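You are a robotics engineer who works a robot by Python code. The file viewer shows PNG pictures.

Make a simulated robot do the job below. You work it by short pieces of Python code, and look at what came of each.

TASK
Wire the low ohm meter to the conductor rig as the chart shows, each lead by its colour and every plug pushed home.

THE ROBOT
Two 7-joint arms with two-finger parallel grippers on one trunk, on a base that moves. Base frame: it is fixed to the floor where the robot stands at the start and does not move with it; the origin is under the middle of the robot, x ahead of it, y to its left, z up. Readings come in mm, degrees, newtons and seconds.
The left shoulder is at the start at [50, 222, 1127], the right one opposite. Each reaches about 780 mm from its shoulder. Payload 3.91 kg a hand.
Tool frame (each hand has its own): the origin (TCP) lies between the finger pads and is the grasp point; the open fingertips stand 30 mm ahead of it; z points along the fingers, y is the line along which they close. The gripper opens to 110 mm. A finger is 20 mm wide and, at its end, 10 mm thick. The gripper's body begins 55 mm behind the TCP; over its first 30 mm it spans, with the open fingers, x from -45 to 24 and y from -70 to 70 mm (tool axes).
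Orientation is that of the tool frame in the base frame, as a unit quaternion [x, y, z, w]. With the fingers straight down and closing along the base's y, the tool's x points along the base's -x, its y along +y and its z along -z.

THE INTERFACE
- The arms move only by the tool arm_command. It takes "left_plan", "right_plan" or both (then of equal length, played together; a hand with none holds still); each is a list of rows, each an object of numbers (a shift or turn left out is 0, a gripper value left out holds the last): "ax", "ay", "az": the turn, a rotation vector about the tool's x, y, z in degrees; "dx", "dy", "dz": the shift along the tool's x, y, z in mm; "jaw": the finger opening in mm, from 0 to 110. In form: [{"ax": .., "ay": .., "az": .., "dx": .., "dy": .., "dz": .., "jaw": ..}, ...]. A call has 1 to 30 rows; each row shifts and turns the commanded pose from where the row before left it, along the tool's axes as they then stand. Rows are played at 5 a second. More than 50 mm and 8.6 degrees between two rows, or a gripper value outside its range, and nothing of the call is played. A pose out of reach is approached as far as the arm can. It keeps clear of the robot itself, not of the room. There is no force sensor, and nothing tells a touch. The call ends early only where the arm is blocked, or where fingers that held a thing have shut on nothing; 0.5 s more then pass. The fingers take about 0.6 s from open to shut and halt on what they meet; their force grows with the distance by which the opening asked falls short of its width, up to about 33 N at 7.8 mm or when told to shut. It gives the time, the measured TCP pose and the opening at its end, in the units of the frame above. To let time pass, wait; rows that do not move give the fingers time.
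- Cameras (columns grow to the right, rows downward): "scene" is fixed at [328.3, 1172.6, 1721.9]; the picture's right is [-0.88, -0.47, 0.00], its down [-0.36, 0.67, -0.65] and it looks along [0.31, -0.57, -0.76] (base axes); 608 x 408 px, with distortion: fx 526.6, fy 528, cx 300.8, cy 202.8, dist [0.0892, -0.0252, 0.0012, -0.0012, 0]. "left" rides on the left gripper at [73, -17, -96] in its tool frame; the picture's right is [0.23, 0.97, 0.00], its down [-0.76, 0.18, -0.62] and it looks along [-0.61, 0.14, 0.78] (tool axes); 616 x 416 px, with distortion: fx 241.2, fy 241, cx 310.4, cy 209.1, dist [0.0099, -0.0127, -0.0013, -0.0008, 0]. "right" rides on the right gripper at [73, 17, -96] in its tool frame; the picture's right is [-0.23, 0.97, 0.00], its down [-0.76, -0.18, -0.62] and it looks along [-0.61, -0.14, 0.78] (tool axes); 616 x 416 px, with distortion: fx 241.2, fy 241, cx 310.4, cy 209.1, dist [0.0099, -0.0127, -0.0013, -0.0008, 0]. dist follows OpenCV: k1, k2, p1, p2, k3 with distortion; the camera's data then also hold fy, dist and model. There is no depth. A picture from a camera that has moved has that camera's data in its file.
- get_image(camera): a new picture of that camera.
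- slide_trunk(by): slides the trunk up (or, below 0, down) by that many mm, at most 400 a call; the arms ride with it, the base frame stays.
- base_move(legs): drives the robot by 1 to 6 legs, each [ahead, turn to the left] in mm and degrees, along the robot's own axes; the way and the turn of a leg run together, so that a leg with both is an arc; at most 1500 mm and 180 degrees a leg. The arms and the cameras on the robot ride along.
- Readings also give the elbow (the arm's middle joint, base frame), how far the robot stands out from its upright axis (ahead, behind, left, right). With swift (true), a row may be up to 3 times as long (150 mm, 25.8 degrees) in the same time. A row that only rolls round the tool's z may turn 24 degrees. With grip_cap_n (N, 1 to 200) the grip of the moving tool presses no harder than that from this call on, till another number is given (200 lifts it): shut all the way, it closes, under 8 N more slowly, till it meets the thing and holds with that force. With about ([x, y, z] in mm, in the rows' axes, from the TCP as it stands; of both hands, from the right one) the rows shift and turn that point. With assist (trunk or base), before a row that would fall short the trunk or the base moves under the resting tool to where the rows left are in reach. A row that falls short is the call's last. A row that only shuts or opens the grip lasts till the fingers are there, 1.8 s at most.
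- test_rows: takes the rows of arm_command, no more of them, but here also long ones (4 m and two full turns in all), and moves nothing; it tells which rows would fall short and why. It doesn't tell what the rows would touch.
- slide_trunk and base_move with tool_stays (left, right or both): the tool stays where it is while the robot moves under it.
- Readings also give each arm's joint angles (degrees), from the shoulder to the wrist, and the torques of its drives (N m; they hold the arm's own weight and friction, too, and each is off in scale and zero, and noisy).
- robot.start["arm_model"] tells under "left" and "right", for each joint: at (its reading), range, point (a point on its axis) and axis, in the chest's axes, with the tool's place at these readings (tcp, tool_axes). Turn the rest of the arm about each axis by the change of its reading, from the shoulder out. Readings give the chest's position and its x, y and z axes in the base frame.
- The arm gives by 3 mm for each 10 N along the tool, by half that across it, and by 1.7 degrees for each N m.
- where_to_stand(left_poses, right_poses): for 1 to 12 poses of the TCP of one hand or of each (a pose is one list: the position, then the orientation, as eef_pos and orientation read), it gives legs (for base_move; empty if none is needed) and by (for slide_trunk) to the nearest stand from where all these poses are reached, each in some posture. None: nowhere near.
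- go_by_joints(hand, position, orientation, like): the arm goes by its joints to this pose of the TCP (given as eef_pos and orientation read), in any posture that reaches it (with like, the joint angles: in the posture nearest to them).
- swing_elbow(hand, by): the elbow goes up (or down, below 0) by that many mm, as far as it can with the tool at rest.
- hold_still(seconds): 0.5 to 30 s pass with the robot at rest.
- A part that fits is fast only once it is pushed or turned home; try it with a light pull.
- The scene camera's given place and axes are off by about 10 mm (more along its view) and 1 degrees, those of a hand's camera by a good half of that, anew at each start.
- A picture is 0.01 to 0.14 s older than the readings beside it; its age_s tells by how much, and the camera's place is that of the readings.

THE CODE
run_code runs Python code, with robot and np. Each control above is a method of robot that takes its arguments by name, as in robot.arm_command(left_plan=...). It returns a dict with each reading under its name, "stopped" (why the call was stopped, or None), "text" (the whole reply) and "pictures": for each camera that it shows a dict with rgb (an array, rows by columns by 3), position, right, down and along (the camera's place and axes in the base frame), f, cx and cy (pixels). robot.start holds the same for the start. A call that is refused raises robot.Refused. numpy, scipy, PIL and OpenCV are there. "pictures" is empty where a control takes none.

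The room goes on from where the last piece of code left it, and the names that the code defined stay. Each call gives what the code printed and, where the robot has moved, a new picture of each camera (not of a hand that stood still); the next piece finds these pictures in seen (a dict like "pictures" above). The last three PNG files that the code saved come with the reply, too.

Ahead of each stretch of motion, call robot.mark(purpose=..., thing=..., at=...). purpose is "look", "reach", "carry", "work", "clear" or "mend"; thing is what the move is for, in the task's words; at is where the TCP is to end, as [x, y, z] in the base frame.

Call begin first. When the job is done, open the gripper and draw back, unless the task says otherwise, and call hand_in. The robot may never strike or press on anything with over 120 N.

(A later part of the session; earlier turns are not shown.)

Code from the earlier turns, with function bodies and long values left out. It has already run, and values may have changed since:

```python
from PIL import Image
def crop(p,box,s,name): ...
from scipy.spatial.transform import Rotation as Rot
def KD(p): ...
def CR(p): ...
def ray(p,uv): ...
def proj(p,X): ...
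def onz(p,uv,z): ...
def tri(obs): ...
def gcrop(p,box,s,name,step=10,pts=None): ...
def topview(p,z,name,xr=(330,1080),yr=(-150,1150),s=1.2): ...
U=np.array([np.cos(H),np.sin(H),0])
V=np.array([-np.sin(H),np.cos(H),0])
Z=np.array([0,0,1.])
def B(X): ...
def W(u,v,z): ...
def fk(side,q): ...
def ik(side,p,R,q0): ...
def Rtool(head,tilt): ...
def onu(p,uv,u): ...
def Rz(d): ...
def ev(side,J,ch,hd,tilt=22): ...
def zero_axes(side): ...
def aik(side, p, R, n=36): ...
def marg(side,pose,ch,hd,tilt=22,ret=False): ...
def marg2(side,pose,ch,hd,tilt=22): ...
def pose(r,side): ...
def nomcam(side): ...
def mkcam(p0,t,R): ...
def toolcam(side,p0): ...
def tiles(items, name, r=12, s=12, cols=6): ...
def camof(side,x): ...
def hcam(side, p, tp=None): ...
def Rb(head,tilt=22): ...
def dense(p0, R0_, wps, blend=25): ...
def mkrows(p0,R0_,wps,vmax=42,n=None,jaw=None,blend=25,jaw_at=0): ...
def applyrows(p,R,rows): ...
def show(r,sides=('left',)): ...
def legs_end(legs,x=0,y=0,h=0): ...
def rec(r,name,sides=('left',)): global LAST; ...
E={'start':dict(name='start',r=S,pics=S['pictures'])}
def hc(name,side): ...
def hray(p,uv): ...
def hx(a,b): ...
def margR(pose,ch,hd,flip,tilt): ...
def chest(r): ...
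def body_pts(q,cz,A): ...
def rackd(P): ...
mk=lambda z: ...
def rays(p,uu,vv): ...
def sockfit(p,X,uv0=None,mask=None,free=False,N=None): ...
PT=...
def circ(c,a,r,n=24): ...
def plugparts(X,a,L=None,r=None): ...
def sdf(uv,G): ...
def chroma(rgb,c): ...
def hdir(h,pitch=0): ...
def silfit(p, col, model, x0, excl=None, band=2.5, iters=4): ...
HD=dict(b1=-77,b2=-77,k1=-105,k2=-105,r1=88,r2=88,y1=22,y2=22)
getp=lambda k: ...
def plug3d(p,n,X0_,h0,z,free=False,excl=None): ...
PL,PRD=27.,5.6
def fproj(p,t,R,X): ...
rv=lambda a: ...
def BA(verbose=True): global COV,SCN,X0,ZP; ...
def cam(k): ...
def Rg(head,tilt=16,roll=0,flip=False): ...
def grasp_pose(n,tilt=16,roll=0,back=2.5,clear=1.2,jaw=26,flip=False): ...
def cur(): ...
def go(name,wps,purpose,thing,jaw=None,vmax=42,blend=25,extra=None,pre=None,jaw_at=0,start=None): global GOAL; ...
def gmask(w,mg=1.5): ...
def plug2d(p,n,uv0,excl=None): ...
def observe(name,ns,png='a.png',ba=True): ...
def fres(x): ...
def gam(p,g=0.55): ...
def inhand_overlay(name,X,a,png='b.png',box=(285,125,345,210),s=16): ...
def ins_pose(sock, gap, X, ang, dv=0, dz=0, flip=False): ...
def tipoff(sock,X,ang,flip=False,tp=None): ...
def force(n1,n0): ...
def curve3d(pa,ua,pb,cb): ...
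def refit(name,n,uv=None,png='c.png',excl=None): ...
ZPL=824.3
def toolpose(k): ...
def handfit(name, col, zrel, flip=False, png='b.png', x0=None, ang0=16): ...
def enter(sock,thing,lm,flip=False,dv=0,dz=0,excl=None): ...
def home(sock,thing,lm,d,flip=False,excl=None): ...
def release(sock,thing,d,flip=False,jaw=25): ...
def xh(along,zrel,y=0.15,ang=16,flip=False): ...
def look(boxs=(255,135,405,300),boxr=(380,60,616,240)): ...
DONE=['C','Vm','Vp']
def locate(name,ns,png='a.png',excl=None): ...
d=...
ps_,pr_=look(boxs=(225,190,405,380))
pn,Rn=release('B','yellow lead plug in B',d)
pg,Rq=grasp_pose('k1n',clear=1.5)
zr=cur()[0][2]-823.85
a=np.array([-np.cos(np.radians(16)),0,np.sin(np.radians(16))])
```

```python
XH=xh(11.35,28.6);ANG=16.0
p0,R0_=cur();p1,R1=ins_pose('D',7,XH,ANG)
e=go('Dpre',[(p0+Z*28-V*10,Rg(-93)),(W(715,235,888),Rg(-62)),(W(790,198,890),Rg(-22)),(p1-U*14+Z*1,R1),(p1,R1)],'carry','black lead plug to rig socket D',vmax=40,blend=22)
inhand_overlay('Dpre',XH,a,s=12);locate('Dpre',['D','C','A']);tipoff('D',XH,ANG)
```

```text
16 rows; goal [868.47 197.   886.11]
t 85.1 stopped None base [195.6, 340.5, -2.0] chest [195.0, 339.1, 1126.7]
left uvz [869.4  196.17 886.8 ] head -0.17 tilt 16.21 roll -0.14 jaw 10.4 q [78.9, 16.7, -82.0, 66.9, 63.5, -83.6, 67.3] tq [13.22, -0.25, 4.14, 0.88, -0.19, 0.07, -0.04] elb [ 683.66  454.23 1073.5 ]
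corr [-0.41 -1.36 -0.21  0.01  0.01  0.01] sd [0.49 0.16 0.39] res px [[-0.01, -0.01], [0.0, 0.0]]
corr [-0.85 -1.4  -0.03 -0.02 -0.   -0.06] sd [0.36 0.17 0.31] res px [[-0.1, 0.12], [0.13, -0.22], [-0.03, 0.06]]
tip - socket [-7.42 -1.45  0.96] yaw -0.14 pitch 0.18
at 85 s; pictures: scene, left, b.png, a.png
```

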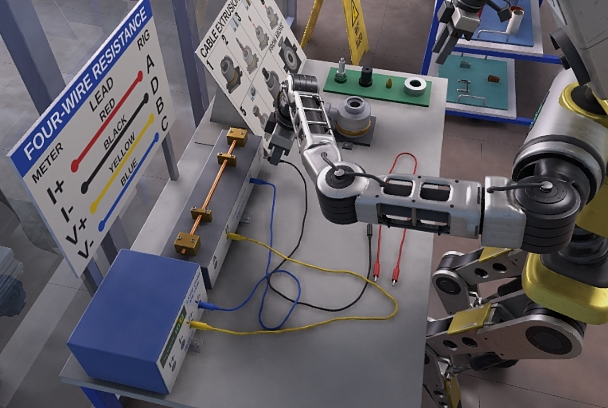

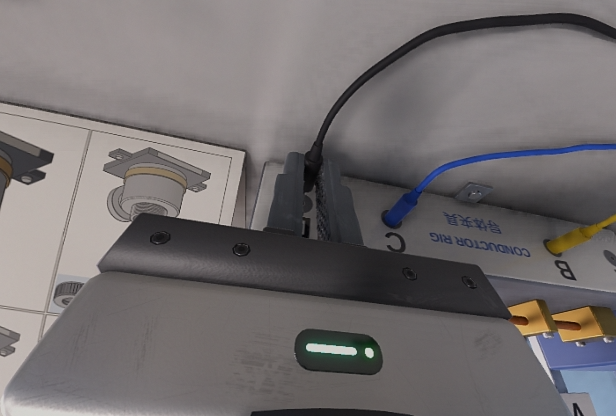

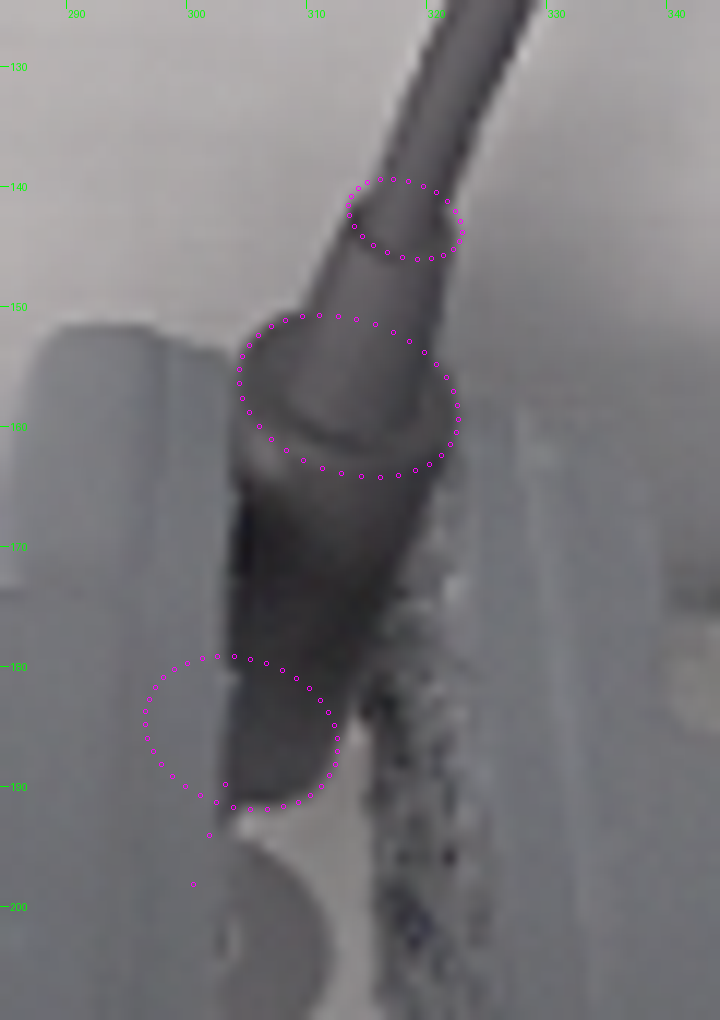

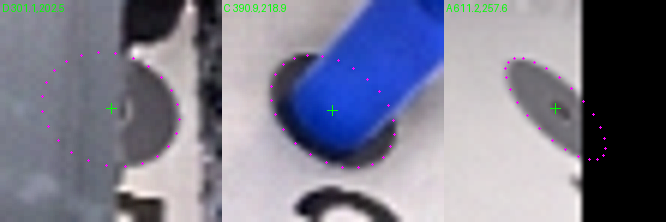

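```python
XH=xh(11.15,28.6)
locate('Dpre',['D','C','B','A']);tipoff('D',XH,ANG)
d=enter('D','black lead plug into rig socket D',['C','B'])
if d[0]>2.3 and abs(d[1:]).max()<1.2: d=home('D','black lead plug in rig socket D',['C','B'],d*[1,.6,.6])
```

```text
corr [-0.41 -1.36 -0.21  0.01  0.01  0.01] sd [0.49 0.16 0.39] res px [[-0.01, -0.01], [0.0, 0.0]]
corr [-0.78 -1.37 -0.07 -0.01  0.   -0.06] sd [0.32 0.16 0.28] res px [[-0.1, 0.11], [0.15, -0.24], [-0.06, 0.09], [0.01, -0.01]]
tip - socket [-7.55 -1.43  0.92] yaw -0.14 pitch 0.18
5 rows; goal [880.67 197.   886.11]
t 86.5 stopped None base [195.5, 340.5, -2.0] chest [194.6, 339.1, 1126.8]
left uvz [878.55 197.86 885.6 ] head 0.44 tilt 15.67 roll 0.08 jaw 10.4 q [79.1, 15.2, -81.6, 62.5, 63.9, -83.2, 64.9] tq [13.71, -0.24, 3.91, 0.35, -0.49, 0.62, -0.09] elb [ 683.33  444.9  1074.9 ]
corr [ 0.15 -0.93  0.2   0.04  0.01 -0.  ] sd [0.43 0.36 0.41] res px [[-0.02, -0.02], [0.01, 0.02]]
tip - socket [ 3.27  0.4  -0.1 ] yaw 0.46 pitch -0.22
force by hand (u,v,z) [ 2.9  -1.62 -1.52]
5 rows; goal [895.97 197.24 886.05]
t 87.6 stopped None base [195.5, 340.5, -2.0] chest [194.0, 338.7, 1126.5]
left uvz [888.96 196.93 887.3 ] head 0.32 tilt 14.87 roll 0.20 jaw 10.4 q [79.4, 13.4, -81.0, 57.1, 64.8, -82.7, 61.2] tq [16.65, 1.67, 4.05, -1.69, -2.29, 1.81, -0.09] elb [ 680.18  435.08 1075.  ]
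corr [-0.24 -0.46 -0.13  0.05  0.02 -0.03] sd [0.4  0.37 0.43] res px [[-0.0, -0.03], [-0.0, 0.03]]
tip - socket [13.09  0.22 -0.13] yaw 0.31 pitch -1.14
force by hand (u,v,z) [13.16 -2.22 -1.52]
NOT AT THE EXPECTED STOP
at 88 s; pictures: scene, left, a.png
```

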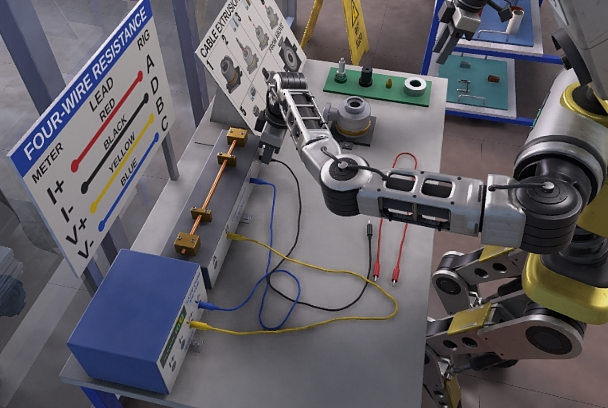

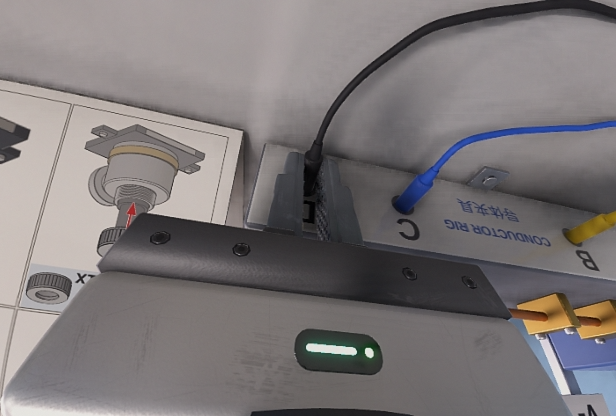

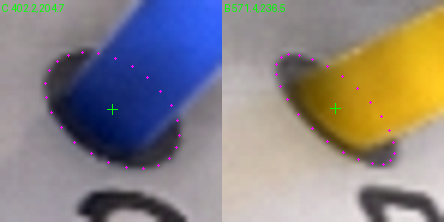

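```python
ims=[]
for n in('Dpre','Din','Dpush','Vmpush','Cpush2'): gcrop(gam(E[n]['pics']['left'],.45),(295,135,330,215),11,'b.png');ims.append(np.array(Image.open('b.png')))
Image.fromarray(np.hstack(ims)).save('b.png')
for n in('Dpre','Dpush','Vmpre','Vmpush','Cpre','Cpush2','Bpre','Bpush'):
    print(n,E[n]['pics']['left']['rgb'][187:203,304:307].astype(float).mean((1,2)).round().astype(int))
```

```text
Dpre [21 22 21 21 19 48 79 74 48 42 41 42 43 42 45 48]
Dpush [12 12 11 12 12 10  9  9  6 18 35 35 37 16  3  2]
Vmpre [ 34  34  34  36  36  72  98  95  98 101 102  92  67  49  45  47]
Vmpush [21 20 18 21 19 13  8  8 20 33 32 35 35 31 23 17]
Cpre [40 40 42 42 41 37 57 74 75 78 77 58 40 38 41 43]
Cpush2 [28 28 28 28 26 25 19 11  9 10 30 33 35 38 16  5]
Bpre [62 63 63 63 65 68 72 76 72 44 40 43 44 43 44 47]
Bpush [38 39 37 36 36 36 18 12 13 21 37 37 39 23 12 11]
at 88 s; pictures: b.png
```

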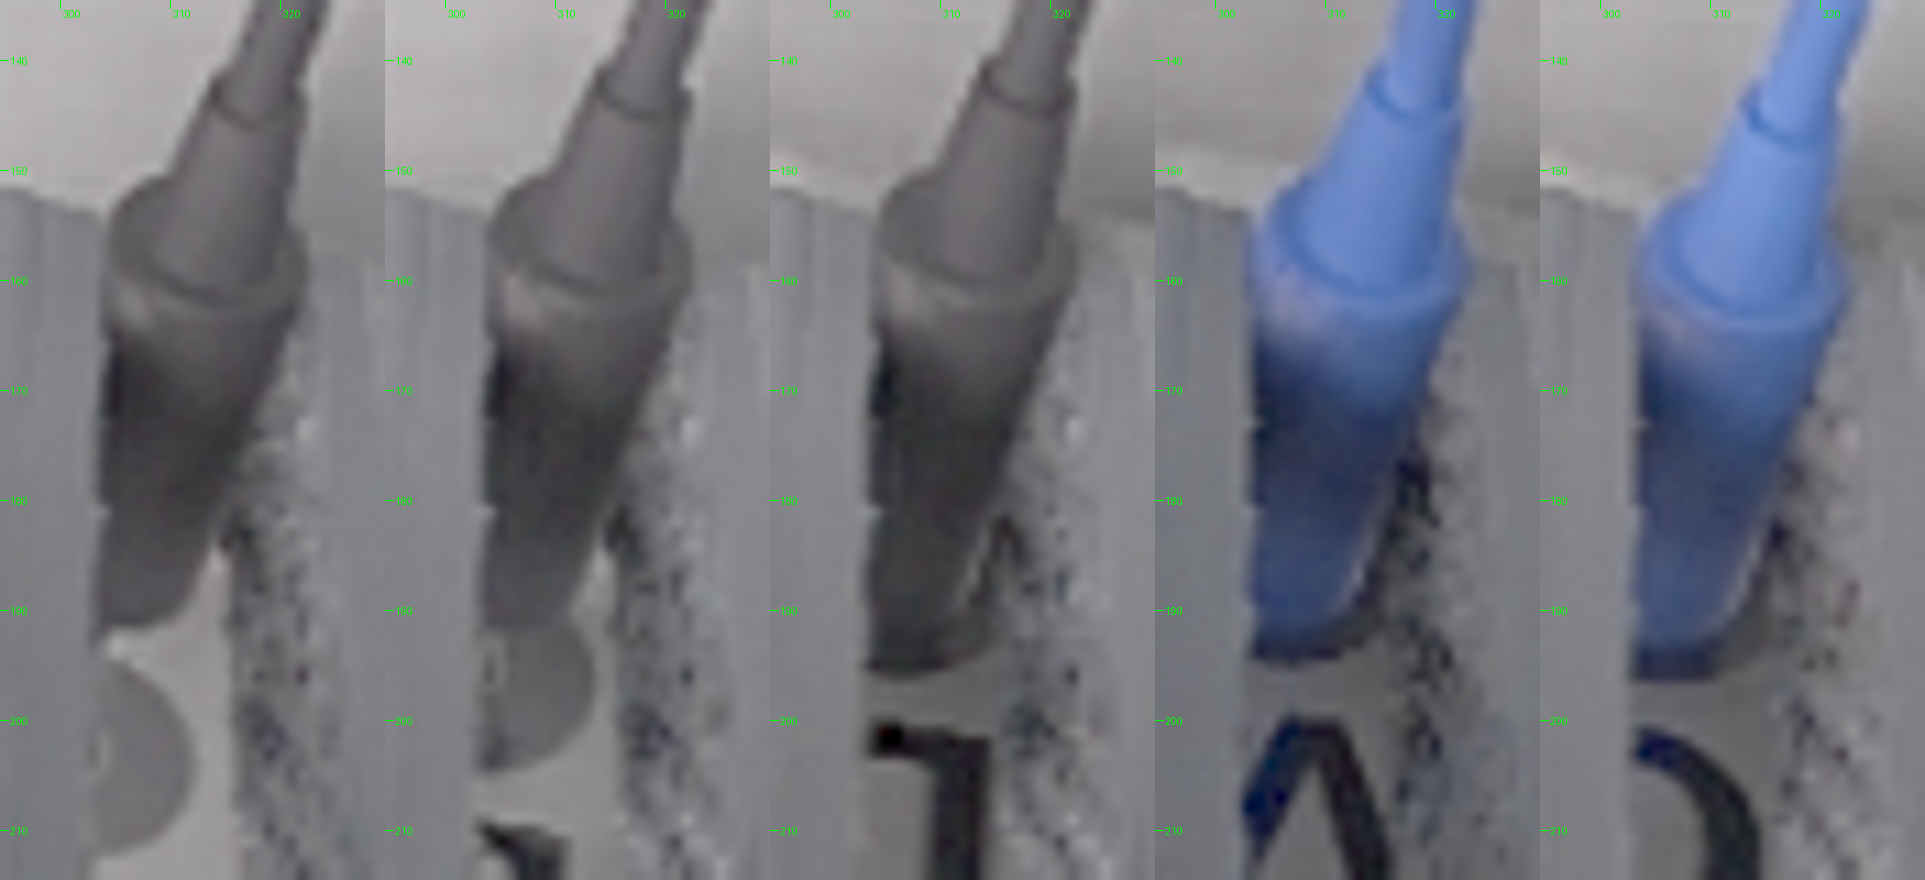

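```python
def ins_pose2(sock,gap,dv=0,dz=0,flip=False,pitch=0,yaw=0):
    p,R=ins_pose(sock,gap,XH,ANG,dv,dz,flip);c=p+R@XH+U*PL/2
    Q=Rot.from_rotvec(np.radians(-pitch*V+yaw*Z)).as_matrix();return c+Q@(p-c),Q@R
go('Dpush2',[ins_pose2('D',-23.5,0.1,0,pitch=1.3,yaw=-0.2)],'work','black lead plug in rig socket D',vmax=3,start=GOAL)
locate('Dpush2',['C','B']);d2=tipoff('D',XH,ANG);force('Dpush2','Dpre')
ims=[]
for n in('Dpre','Dpush','Dpush2'):
    gcrop(gam(E[n]['pics']['left'],.45),(295,135,330,215),11,'b.png');ims.append(np.array(Image.open('b.png')))
    print(n,E[n]['pics']['left']['rgb'][187:203,304:307].astype(float).mean((1,2)).round().astype(int))
Image.fromarray(np.hstack(ims)).save('b.png')
```

```text
4 rows; goal [898.52 197.19 885.54]
t 88.6 stopped None base [195.5, 340.5, -2.0] chest [194.5, 337.3, 1126.6]
left uvz [889.3  197.05 887.4 ] head -0.23 tilt 15.34 roll 0.33 jaw 10.5 q [79.4, 13.4, -81.1, 57.2, 64.5, -82.5, 60.9] tq [16.54, 2.06, 4.53, -2.83, -3.32, 2.84, -0.14] elb [ 680.18  435.08 1075.  ]
corr [-0.22 -0.45 -0.43 -0.01  0.   -0.  ] sd [0.4  0.36 0.42] res px [[-0.0, -0.01], [-0.0, 0.0]]
tip - socket [13.6   0.11  0.23] yaw -0.18 pitch -0.68
force by hand (u,v,z) [20.37 -4.21 -3.8 ]
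Dpre [21 22 21 21 19 48 79 74 48 42 41 42 43 42 45 48]
Dpush [12 12 11 12 12 10  9  9  6 18 35 35 37 16  3  2]
Dpush2 [11 11 11 12 12 10  9  8  8 35 33 33 22  7  2  3]
at 89 s; pictures: scene, a.png, b.png
```

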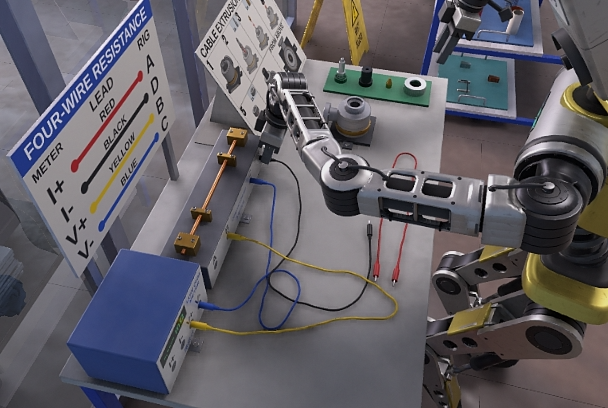

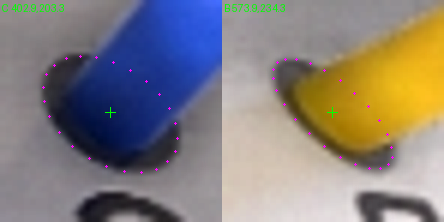

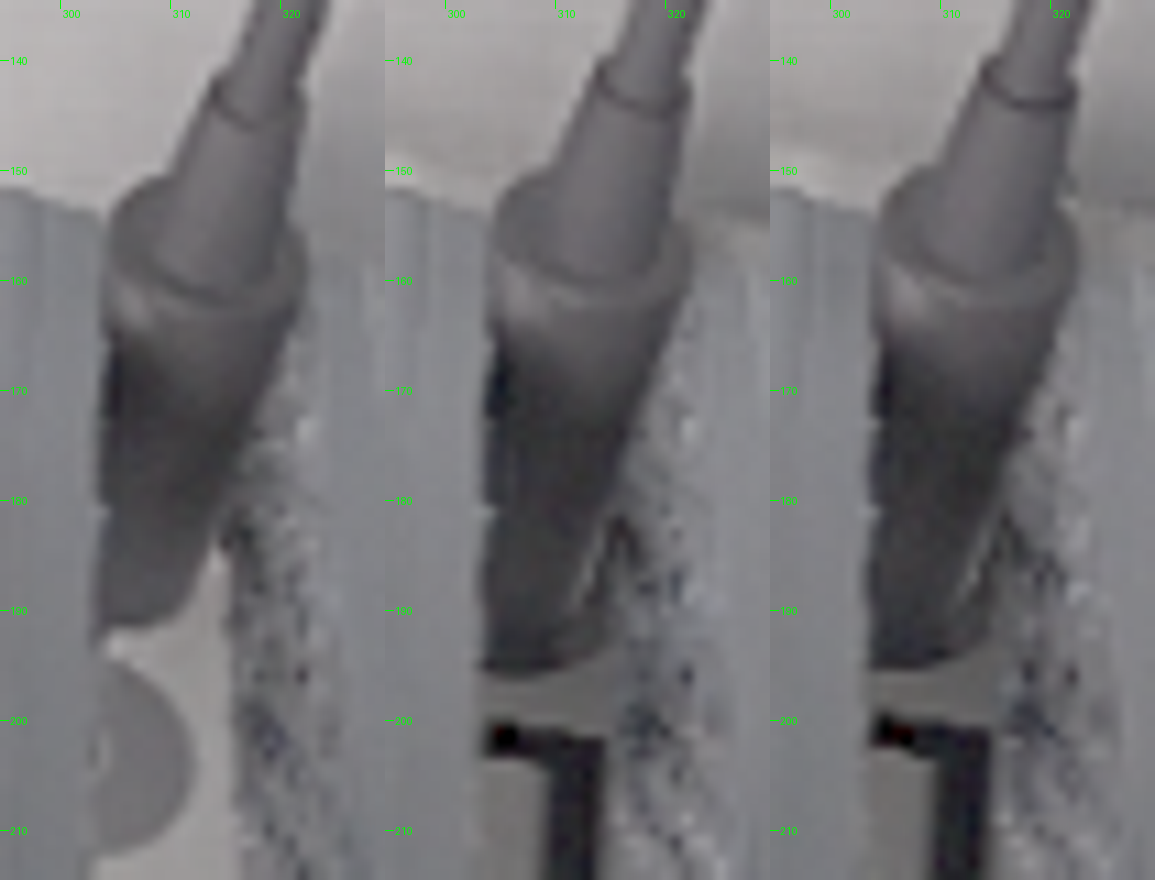

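```python
go('Dpull',[ins_pose2('D',-(d2[0]-3.0),d2[1],d2[2],yaw=-0.1)],'work','light pull: black lead plug in rig socket D',vmax=6,start=GOAL)
locate('Dpull',['C','B']);d=tipoff('D',XH,ANG);force('Dpull','Dpre')
print(E['Dpull']['pics']['left']['rgb'][187:203,304:307].astype(float).mean((1,2)).round().astype(int))
ps_,pr_=look(boxs=(225,190,425,360))
```

```text
3 rows; goal [886.27 197.15 886.34]
t 89.5 stopped None base [195.9, 340.5, -2.0] chest [197.4, 338.0, 1125.0]
left uvz [888.75 197.3  886.9 ] head -0.28 tilt 16.32 roll -0.14 jaw 10.3 q [79.1, 14.6, -81.1, 60.1, 63.4, -82.4, 62.7] tq [12.12, -0.02, 3.68, 2.01, 0.26, -0.22, 0.08] elb [ 681.73  443.16 1075.1 ]
corr [-0.49 -0.56  0.58  0.11  0.03 -0.01] sd [0.42 0.37 0.44] res px [[-0.01, -0.03], [0.01, 0.04]]
tip - socket [13.47  0.17  0.6 ] yaw -0.16 pitch 0.31
force by hand (u,v,z) [-2.36  0.26 -0.78]
[11 10 10 11  9  9  8  8  4 33 31 32 34 14  3  2]
at 90 s; pictures: scene, a.png, b.png
```

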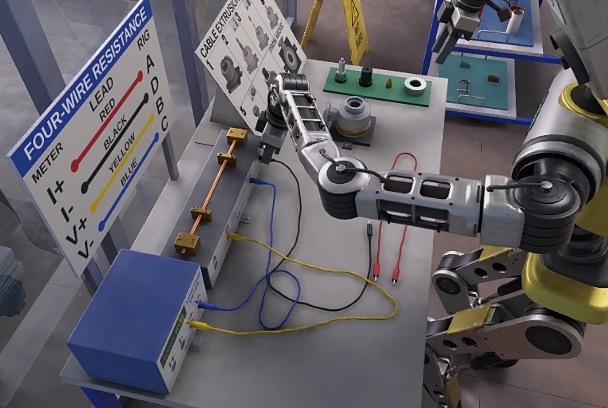

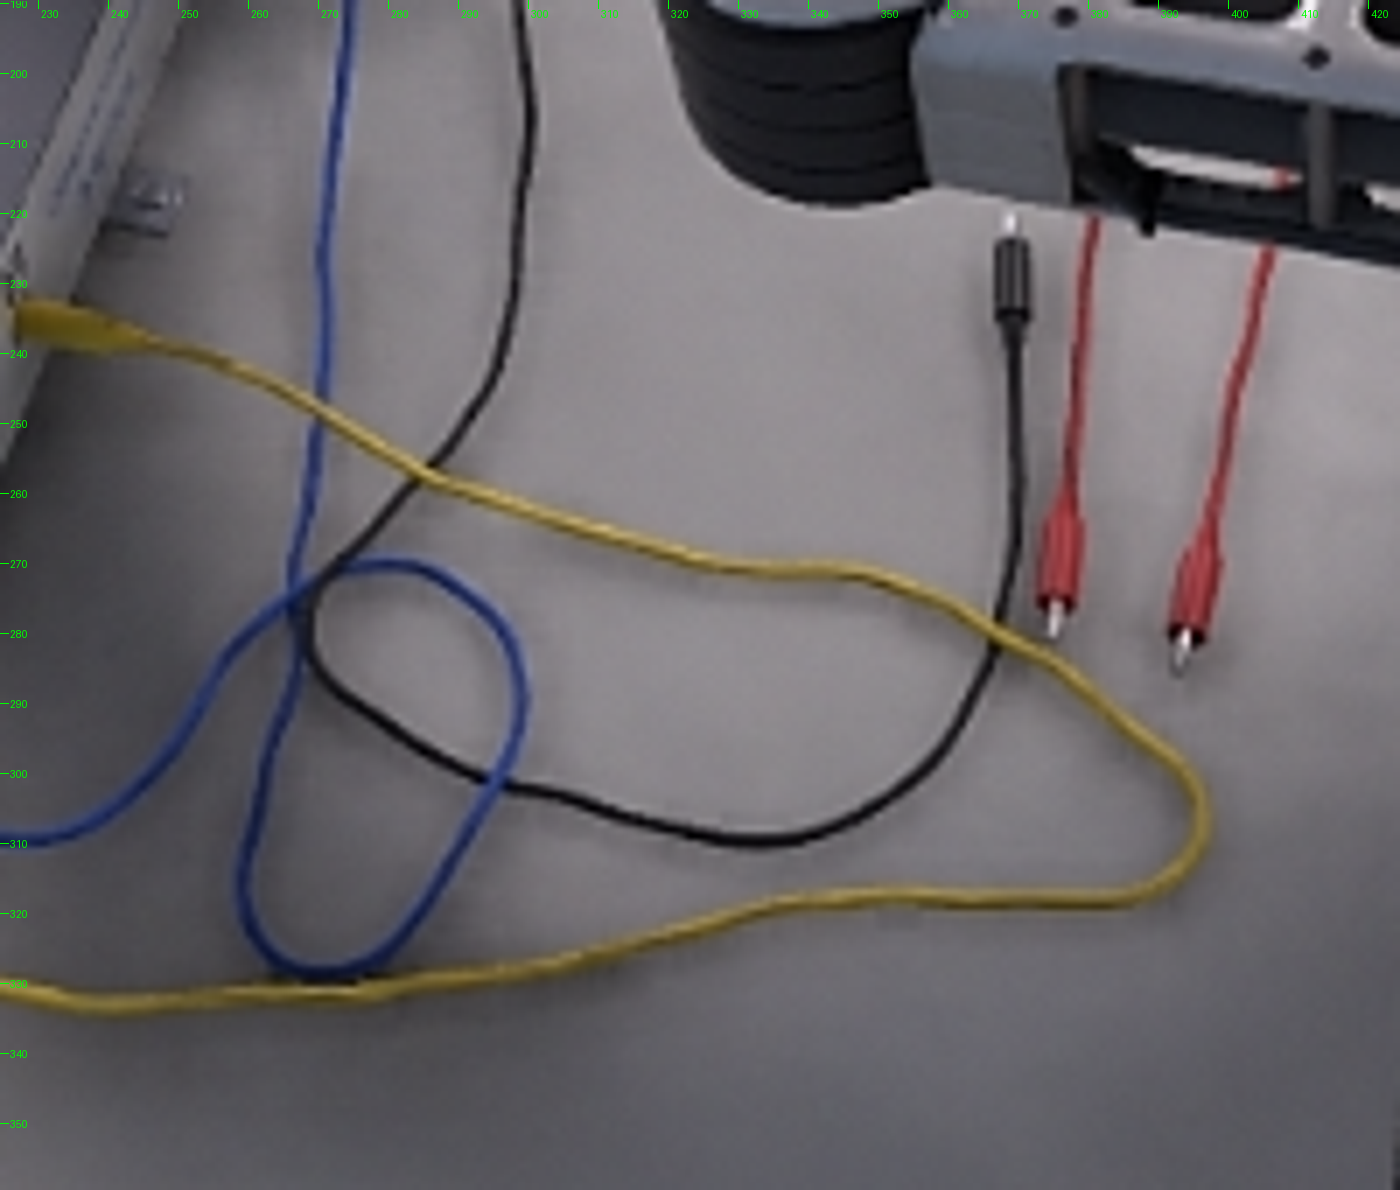

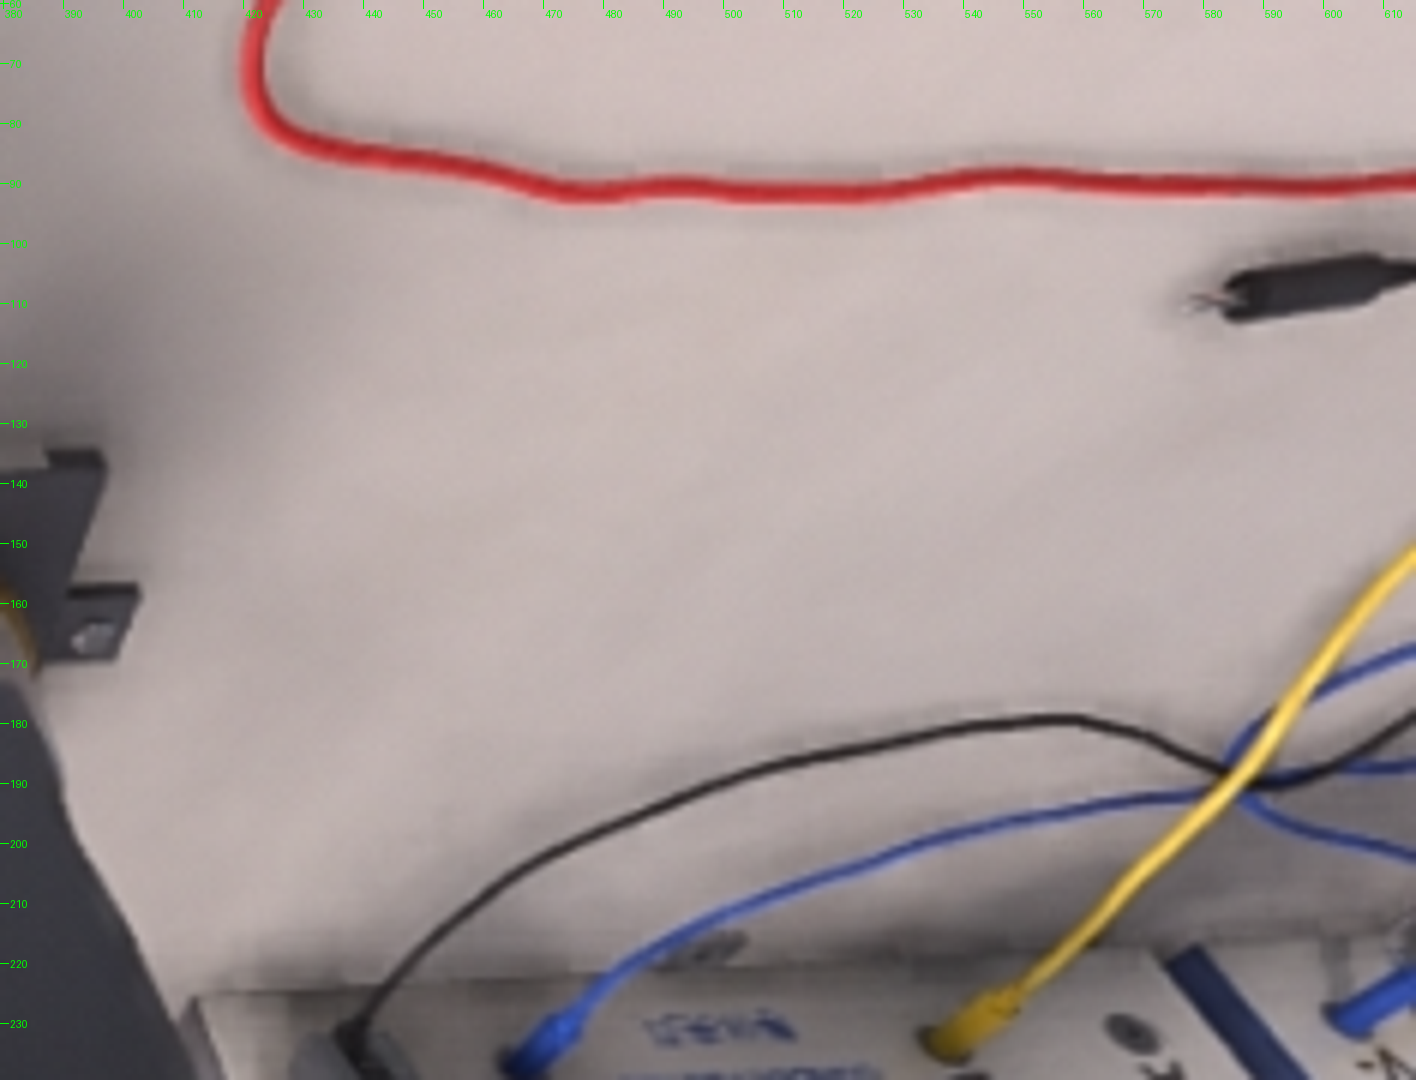

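```python
DONE.append('D')
n='k2n';x,e_,ol=plug3d(ps_,n,onz(ps_,(369,229.5),ZPL),-82,ZPL);x2,e_,ol=plug3d(pr_,n,np.r_[x[:2],ZPL],x[2],ZPL)
PT[n]=np.r_[(x[:2]+x2[:2])/2,ZPL];HD[n]=(x[2]+x2[2])/2;print(B(PT[n]),HD[n])
pn,Rn=release('D','black lead plug in D',d)
pg,Rq=grasp_pose('k2n',clear=1.5)
e=go('k2pre',[(pn+Z*30-U*10,Rn),(pg+Z*60+U*28-V*15,Rg(-74)),(pg+Z*18,Rq)],'reach','second black lead plug',start=(pn,Rn),blend=22,vmax=44)
refit('k2pre','k2n')
```

```text
[631.18 325.5  824.3 ] -80.76745502693821
t 90.2 stopped None base [195.5, 340.5, -2.0] chest [197.3, 337.9, 1126.2]
left uvz [888.65 197.32 887.  ] head -0.06 tilt 15.85 roll -0.22 jaw 25.3 q [79.1, 14.4, -80.8, 59.5, 63.8, -82.4, 62.2] tq [13.3, 0.34, 3.74, 1.25, -0.22, 0.04, 0.02] elb [ 682.29  440.62 1074.8 ]
14 rows; goal [629.45 336.12 869.99]
t 93.4 stopped None base [195.6, 340.5, -2.0] chest [195.7, 338.8, 1125.0]
left uvz [630.25 336.03 871.7 ] head -80.73 tilt 15.97 roll -0.36 jaw 25.3 q [69.1, 62.7, -85.0, 135.8, 71.2, -71.6, 9.9] tq [6.95, 1.55, 3.57, 1.72, 0.02, 0.19, 0.06] elb [ 604.75  676.32 1070.8 ]
k2n [630.72 323.09 824.3 ] moved [-0.46 -2.41  0.  ] head -81.2 rms 12.7
plug in tool [-0.   -1.18 47.7 ] tcp [630.04 336.28 870.15]
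at 93 s; pictures: scene, left, c.png
```

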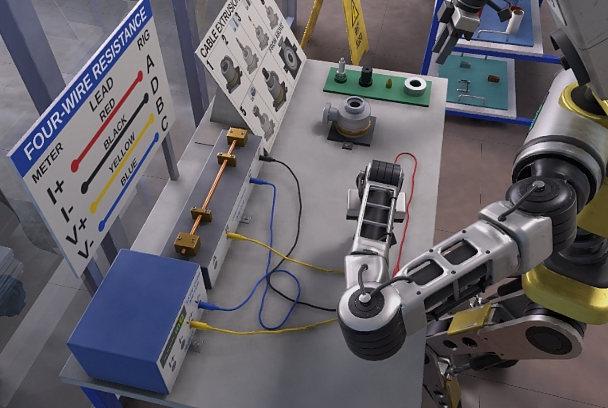

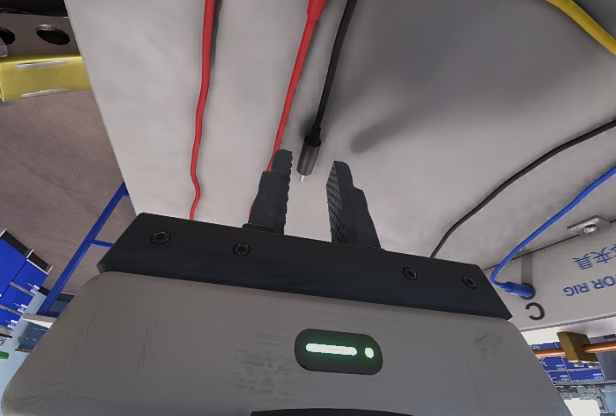

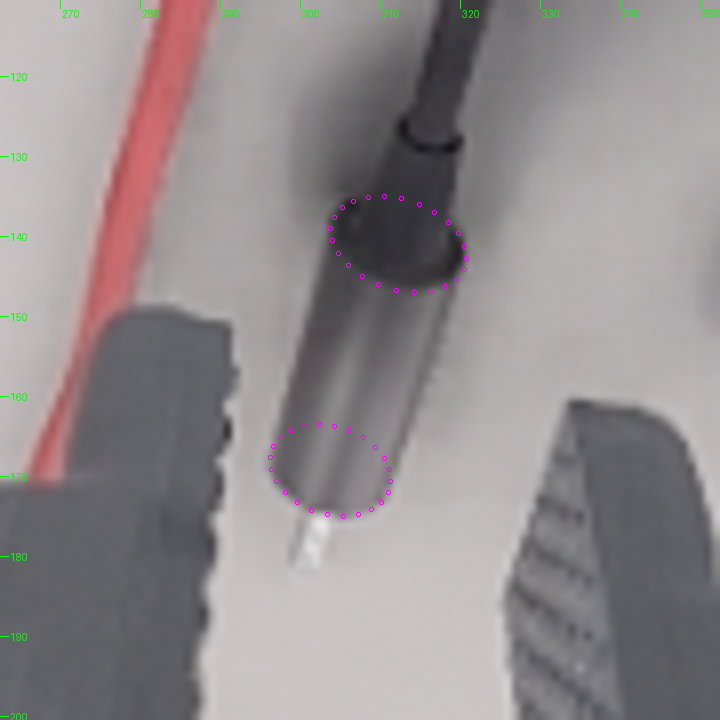

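```python
p=cam(('k2pre','left'));ak=hdir(HD['k2n']);lk=np.cross(Z,ak)
for uv in ((282,125),(279,139),(274,152),(268,168)): dd=onz(p,uv,820.3)-PT['k2n'];print(round(dd@ak,1),round(dd@lk,1))
pg,Rq=grasp_pose('k2n',clear=1.5)
e=go('k2grip',[(pg+lk*.5,Rq)],'reach','second black lead plug',vmax=10,jaw=19,extra=[{},{'jaw':0}])
zr=cur()[0][2]-823.85;print(B(cur()[0]),zr)
inhand_overlay('k2grip',xh(11.3,28.4),a,s=12)
```

```text
-17.1 -21.2
-5.6 -21.7
6.9 -23.7
24.3 -26.5
4 rows; goal [629.57 333.81 851.99]
t 94.7 stopped None base [195.6, 340.5, -2.0] chest [195.7, 338.8, 1125.0]
left uvz [630.69 333.43 851.7 ] head -81.25 tilt 15.89 roll 0.07 jaw 10.6 q [66.7, 61.5, -86.6, 134.4, 67.3, -70.0, 9.8] tq [6.78, 1.23, 3.67, 1.98, 0.0, 0.18, 0.07] elb [ 604.42  671.24 1064.6 ]
[629.65 333.7  851.1 ] 27.252193205779577
at 95 s; pictures: scene, left, b.png
```

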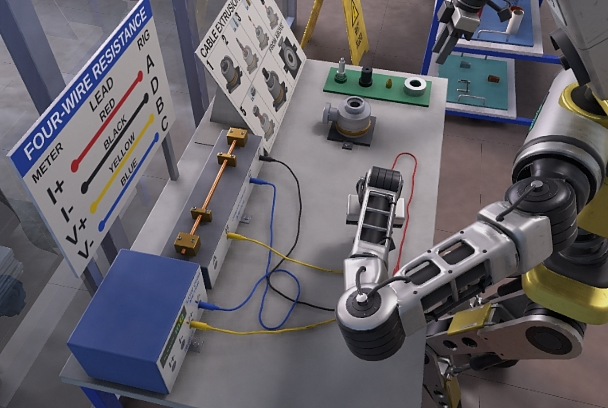

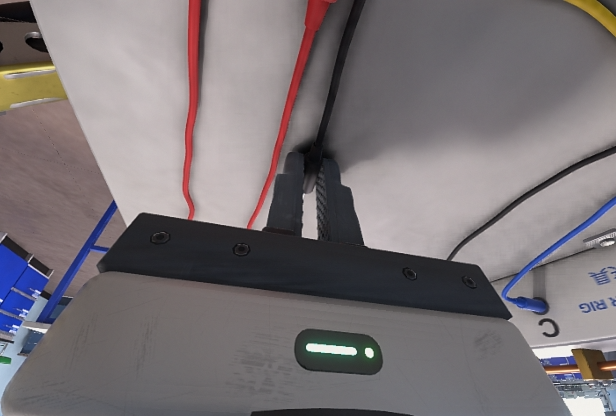

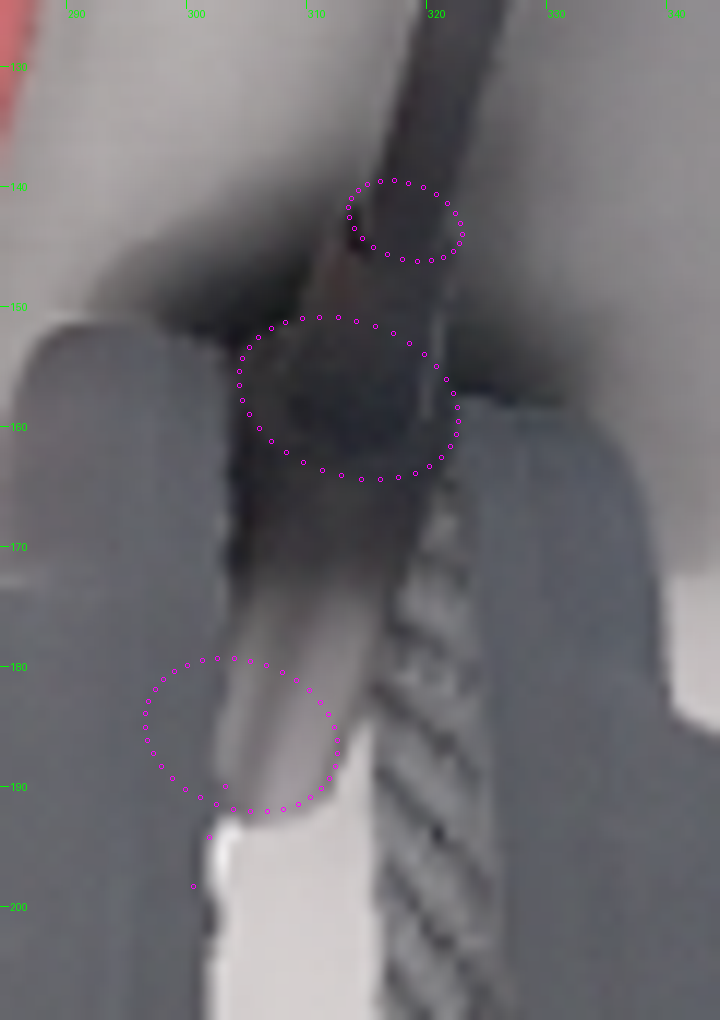

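```python
XH=xh(11.5,27.7);ANG=15.95
p0,R0_=cur();p1,R1=ins_pose('Im',7,XH,ANG)
e=go('Impre',[(p0+Z*35+U*8,Rg(-78)),(W(745,370,925),Rg(-38)),(W(820,520,935),Rg(-8)),(W(850,668,922),Rg(0)),(p1-U*8+Z*2,R1),(p1,R1)],'carry','black lead plug to meter socket I-',vmax=38,blend=22)
inhand_overlay('Impre',XH,a,s=12);locate('Impre',['Im','A','Vm']);tipoff('Im',XH,ANG)
```

```text
19 rows; goal [867.26 678.37 884.98]
t 99.0 stopped None base [195.6, 340.5, -2.0] chest [195.8, 338.8, 1125.0]
left uvz [865.77 678.75 887.  ] head 0.11 tilt 16.02 roll 0.19 jaw 10.5 q [70.6, 81.6, -78.2, 80.3, 83.5, -66.9, 17.2] tq [6.41, 3.37, 4.45, 0.48, -0.08, 0.28, 0.06] elb [ 533.75  735.52 1109.4 ]
corr [-0.26 -0.26 -0.27 -0.11 -0.02  0.07] sd [0.27 0.23 0.25] res px [[0.01, -0.06], [-0.01, 0.04]]
corr [-0.11 -0.05 -0.32 -0.15 -0.03  0.  ] sd [0.26 0.17 0.24] res px [[-0.06, -0.17], [-0.05, -0.04], [0.11, 0.22]]
tip - socket [-7.8   0.89  0.67] yaw 0.19 pitch 0.04
at 99 s; pictures: scene, left, b.png, a.png
```

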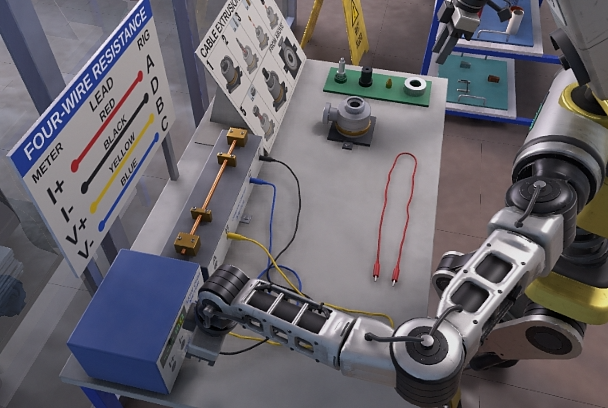

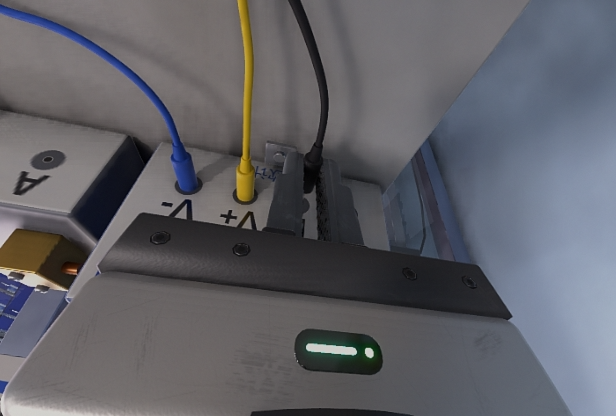

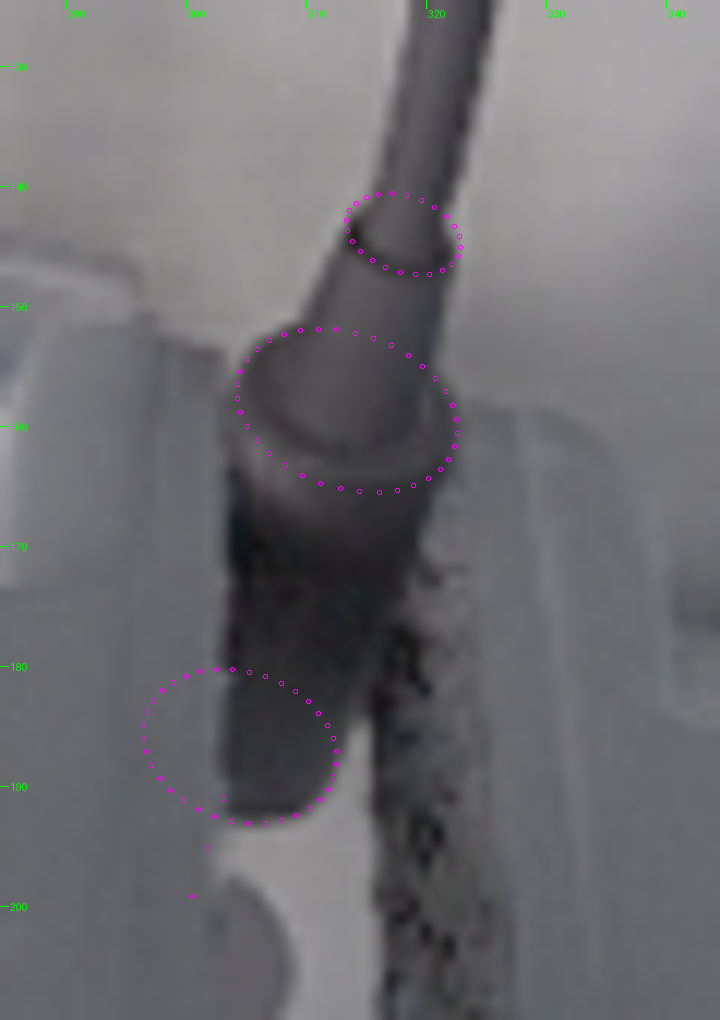

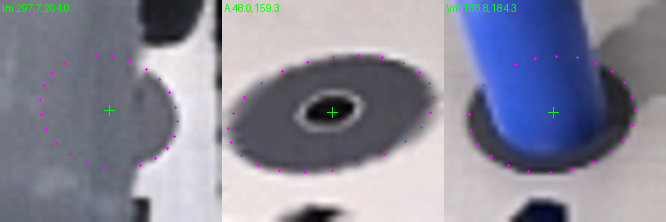

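```python
def home(sock,thing,lm,d,flip=False,excl=None):
    ref=sock+'pre'
    go(sock+'push',[ins_pose2(sock,-21.8,d[1],d[2],flip,pitch=1.0)],'work',thing,vmax=5,start=GOAL)
    locate(sock+'push',lm,excl=excl);d2=tipoff(sock,XH,ANG,flip);force(sock+'push',ref)
    if abs(d2[0]+1.25*d2[2]*(not flip)-14.15)>0.9: print('NOT AT THE EXPECTED STOP');return d2
    go(sock+'pull',[ins_pose(sock,-(d2[0]-2.9),XH,ANG,d2[1],d2[2],flip)],'work','light pull: '+thing,vmax=6,start=GOAL)
    locate(sock+'pull',lm,excl=excl);d3=tipoff(sock,XH,ANG,flip);force(sock+'pull',ref)
    ims=[]
    for n in(ref,sock+'push',sock+'pull'):
        gcrop(gam(E[n]['pics']['left']),(285,125,345,210),9,'b.png');ims.append(np.array(Image.open('b.png')))
        print(n,E[n]['pics']['left']['rgb'][187:203,304:307].astype(float).mean((1,2)).round().astype(int))
    Image.fromarray(np.hstack(ims)).save('b.png');return d3
d=enter('Im','black lead plug into meter socket I-',['A','Vm','Vp'])
if d[0]>2.3 and abs(d[1:]).max()<1.2: d=home('Im','black lead plug in meter socket I-',['A','Vm','Vp'],d*[1,.8,.8])
```

```text
5 rows; goal [879.26 678.37 884.98]
t 100.3 stopped None base [195.6, 340.4, -2.0] chest [195.6, 338.6, 1125.0]
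left uvz [877.88 678.72 886.9 ] head -0.06 tilt 15.85 roll -0.22 jaw 10.5 q [70.8, 79.3, -77.7, 76.4, 84.2, -67.3, 15.0] tq [7.85, 3.01, 4.97, -1.03, -0.42, 0.44, 0.01] elb [ 542.85  731.22 1106.2 ]
corr [-0.74 -0.34 -0.47  0.02  0.01 -0.02] sd [0.98 0.66 0.65] res px [[0.0, -0.01]]
corr [-0.73 -0.23 -0.58 -0.03 -0.   -0.04] sd [0.34 0.14 0.29] res px [[-0.03, -0.04], [0.13, 0.17], [-0.09, -0.13]]
tip - socket [3.23 0.2  0.15] yaw -0.13 pitch -0.02
force by hand (u,v,z) [0.93 1.44 1.38]
6 rows; goal [895.58 678.53 884.66]
t 101.6 stopped None base [195.5, 340.4, -2.0] chest [195.8, 337.6, 1126.4]
left uvz [889.53 677.77 885.8 ] head -0.14 tilt 15.89 roll 0.02 jaw 10.5 q [71.2, 76.6, -77.2, 72.4, 84.1, -68.1, 13.2] tq [10.21, 1.72, 5.83, -1.48, -1.18, 2.25, 0.09] elb [ 554.99  718.96 1099.6 ]
corr [-0.71 -0.3  -0.42  0.02  0.01 -0.02] sd [0.94 0.68 0.66] res px [[0.0, -0.01]]
corr [-1.25  0.32 -0.17 -0.05 -0.01 -0.08] sd [0.34 0.13 0.3 ] res px [[-0.06, -0.01], [0.25, 0.03], [-0.14, -0.03]]
tip - socket [14.02  0.28  0.53] yaw -0.26 pitch -0.10
force by hand (u,v,z) [10.75  3.01 -0.82]
2 rows; goal [885.38 678.65 885.51]
t 102.3 stopped None base [195.9, 340.6, -2.1] chest [197.5, 339.1, 1126.6]
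left uvz [889.14 677.87 885.4 ] head -0.49 tilt 16.46 roll -0.01 jaw 10.5 q [70.8, 77.8, -77.0, 74.2, 83.8, -67.2, 13.9] tq [6.98, 4.52, 4.19, 0.27, -0.04, -0.53, 0.06] elb [ 550.56  723.66 1102.6 ]
corr [-0.1   0.13 -0.17  0.01  0.   -0.  ] sd [0.91 0.67 0.64] res px [[0.0, -0.0]]
corr [-0.29  0.34 -0.18 -0.04 -0.01 -0.02] sd [0.32 0.11 0.28] res px [[-0.03, 0.0], [0.11, 0.03], [-0.07, -0.03]]
tip - socket [14.6   0.08  0.19] yaw -0.46 pitch 0.51
force by hand (u,v,z) [-4.61  0.71  2.86]
Impre [14 14 15 20 19 16 38 85 89 92 88 66 45 42 44 46]
Impush [12 11 11 13 11  9  7  8  8  8 20 36 37 38 38 40]
Impull [13 13 13 15 13 11  9  9 10 10 20 39 40 41 41 42]
at 102 s; pictures: scene, left, a.png, b.png
```

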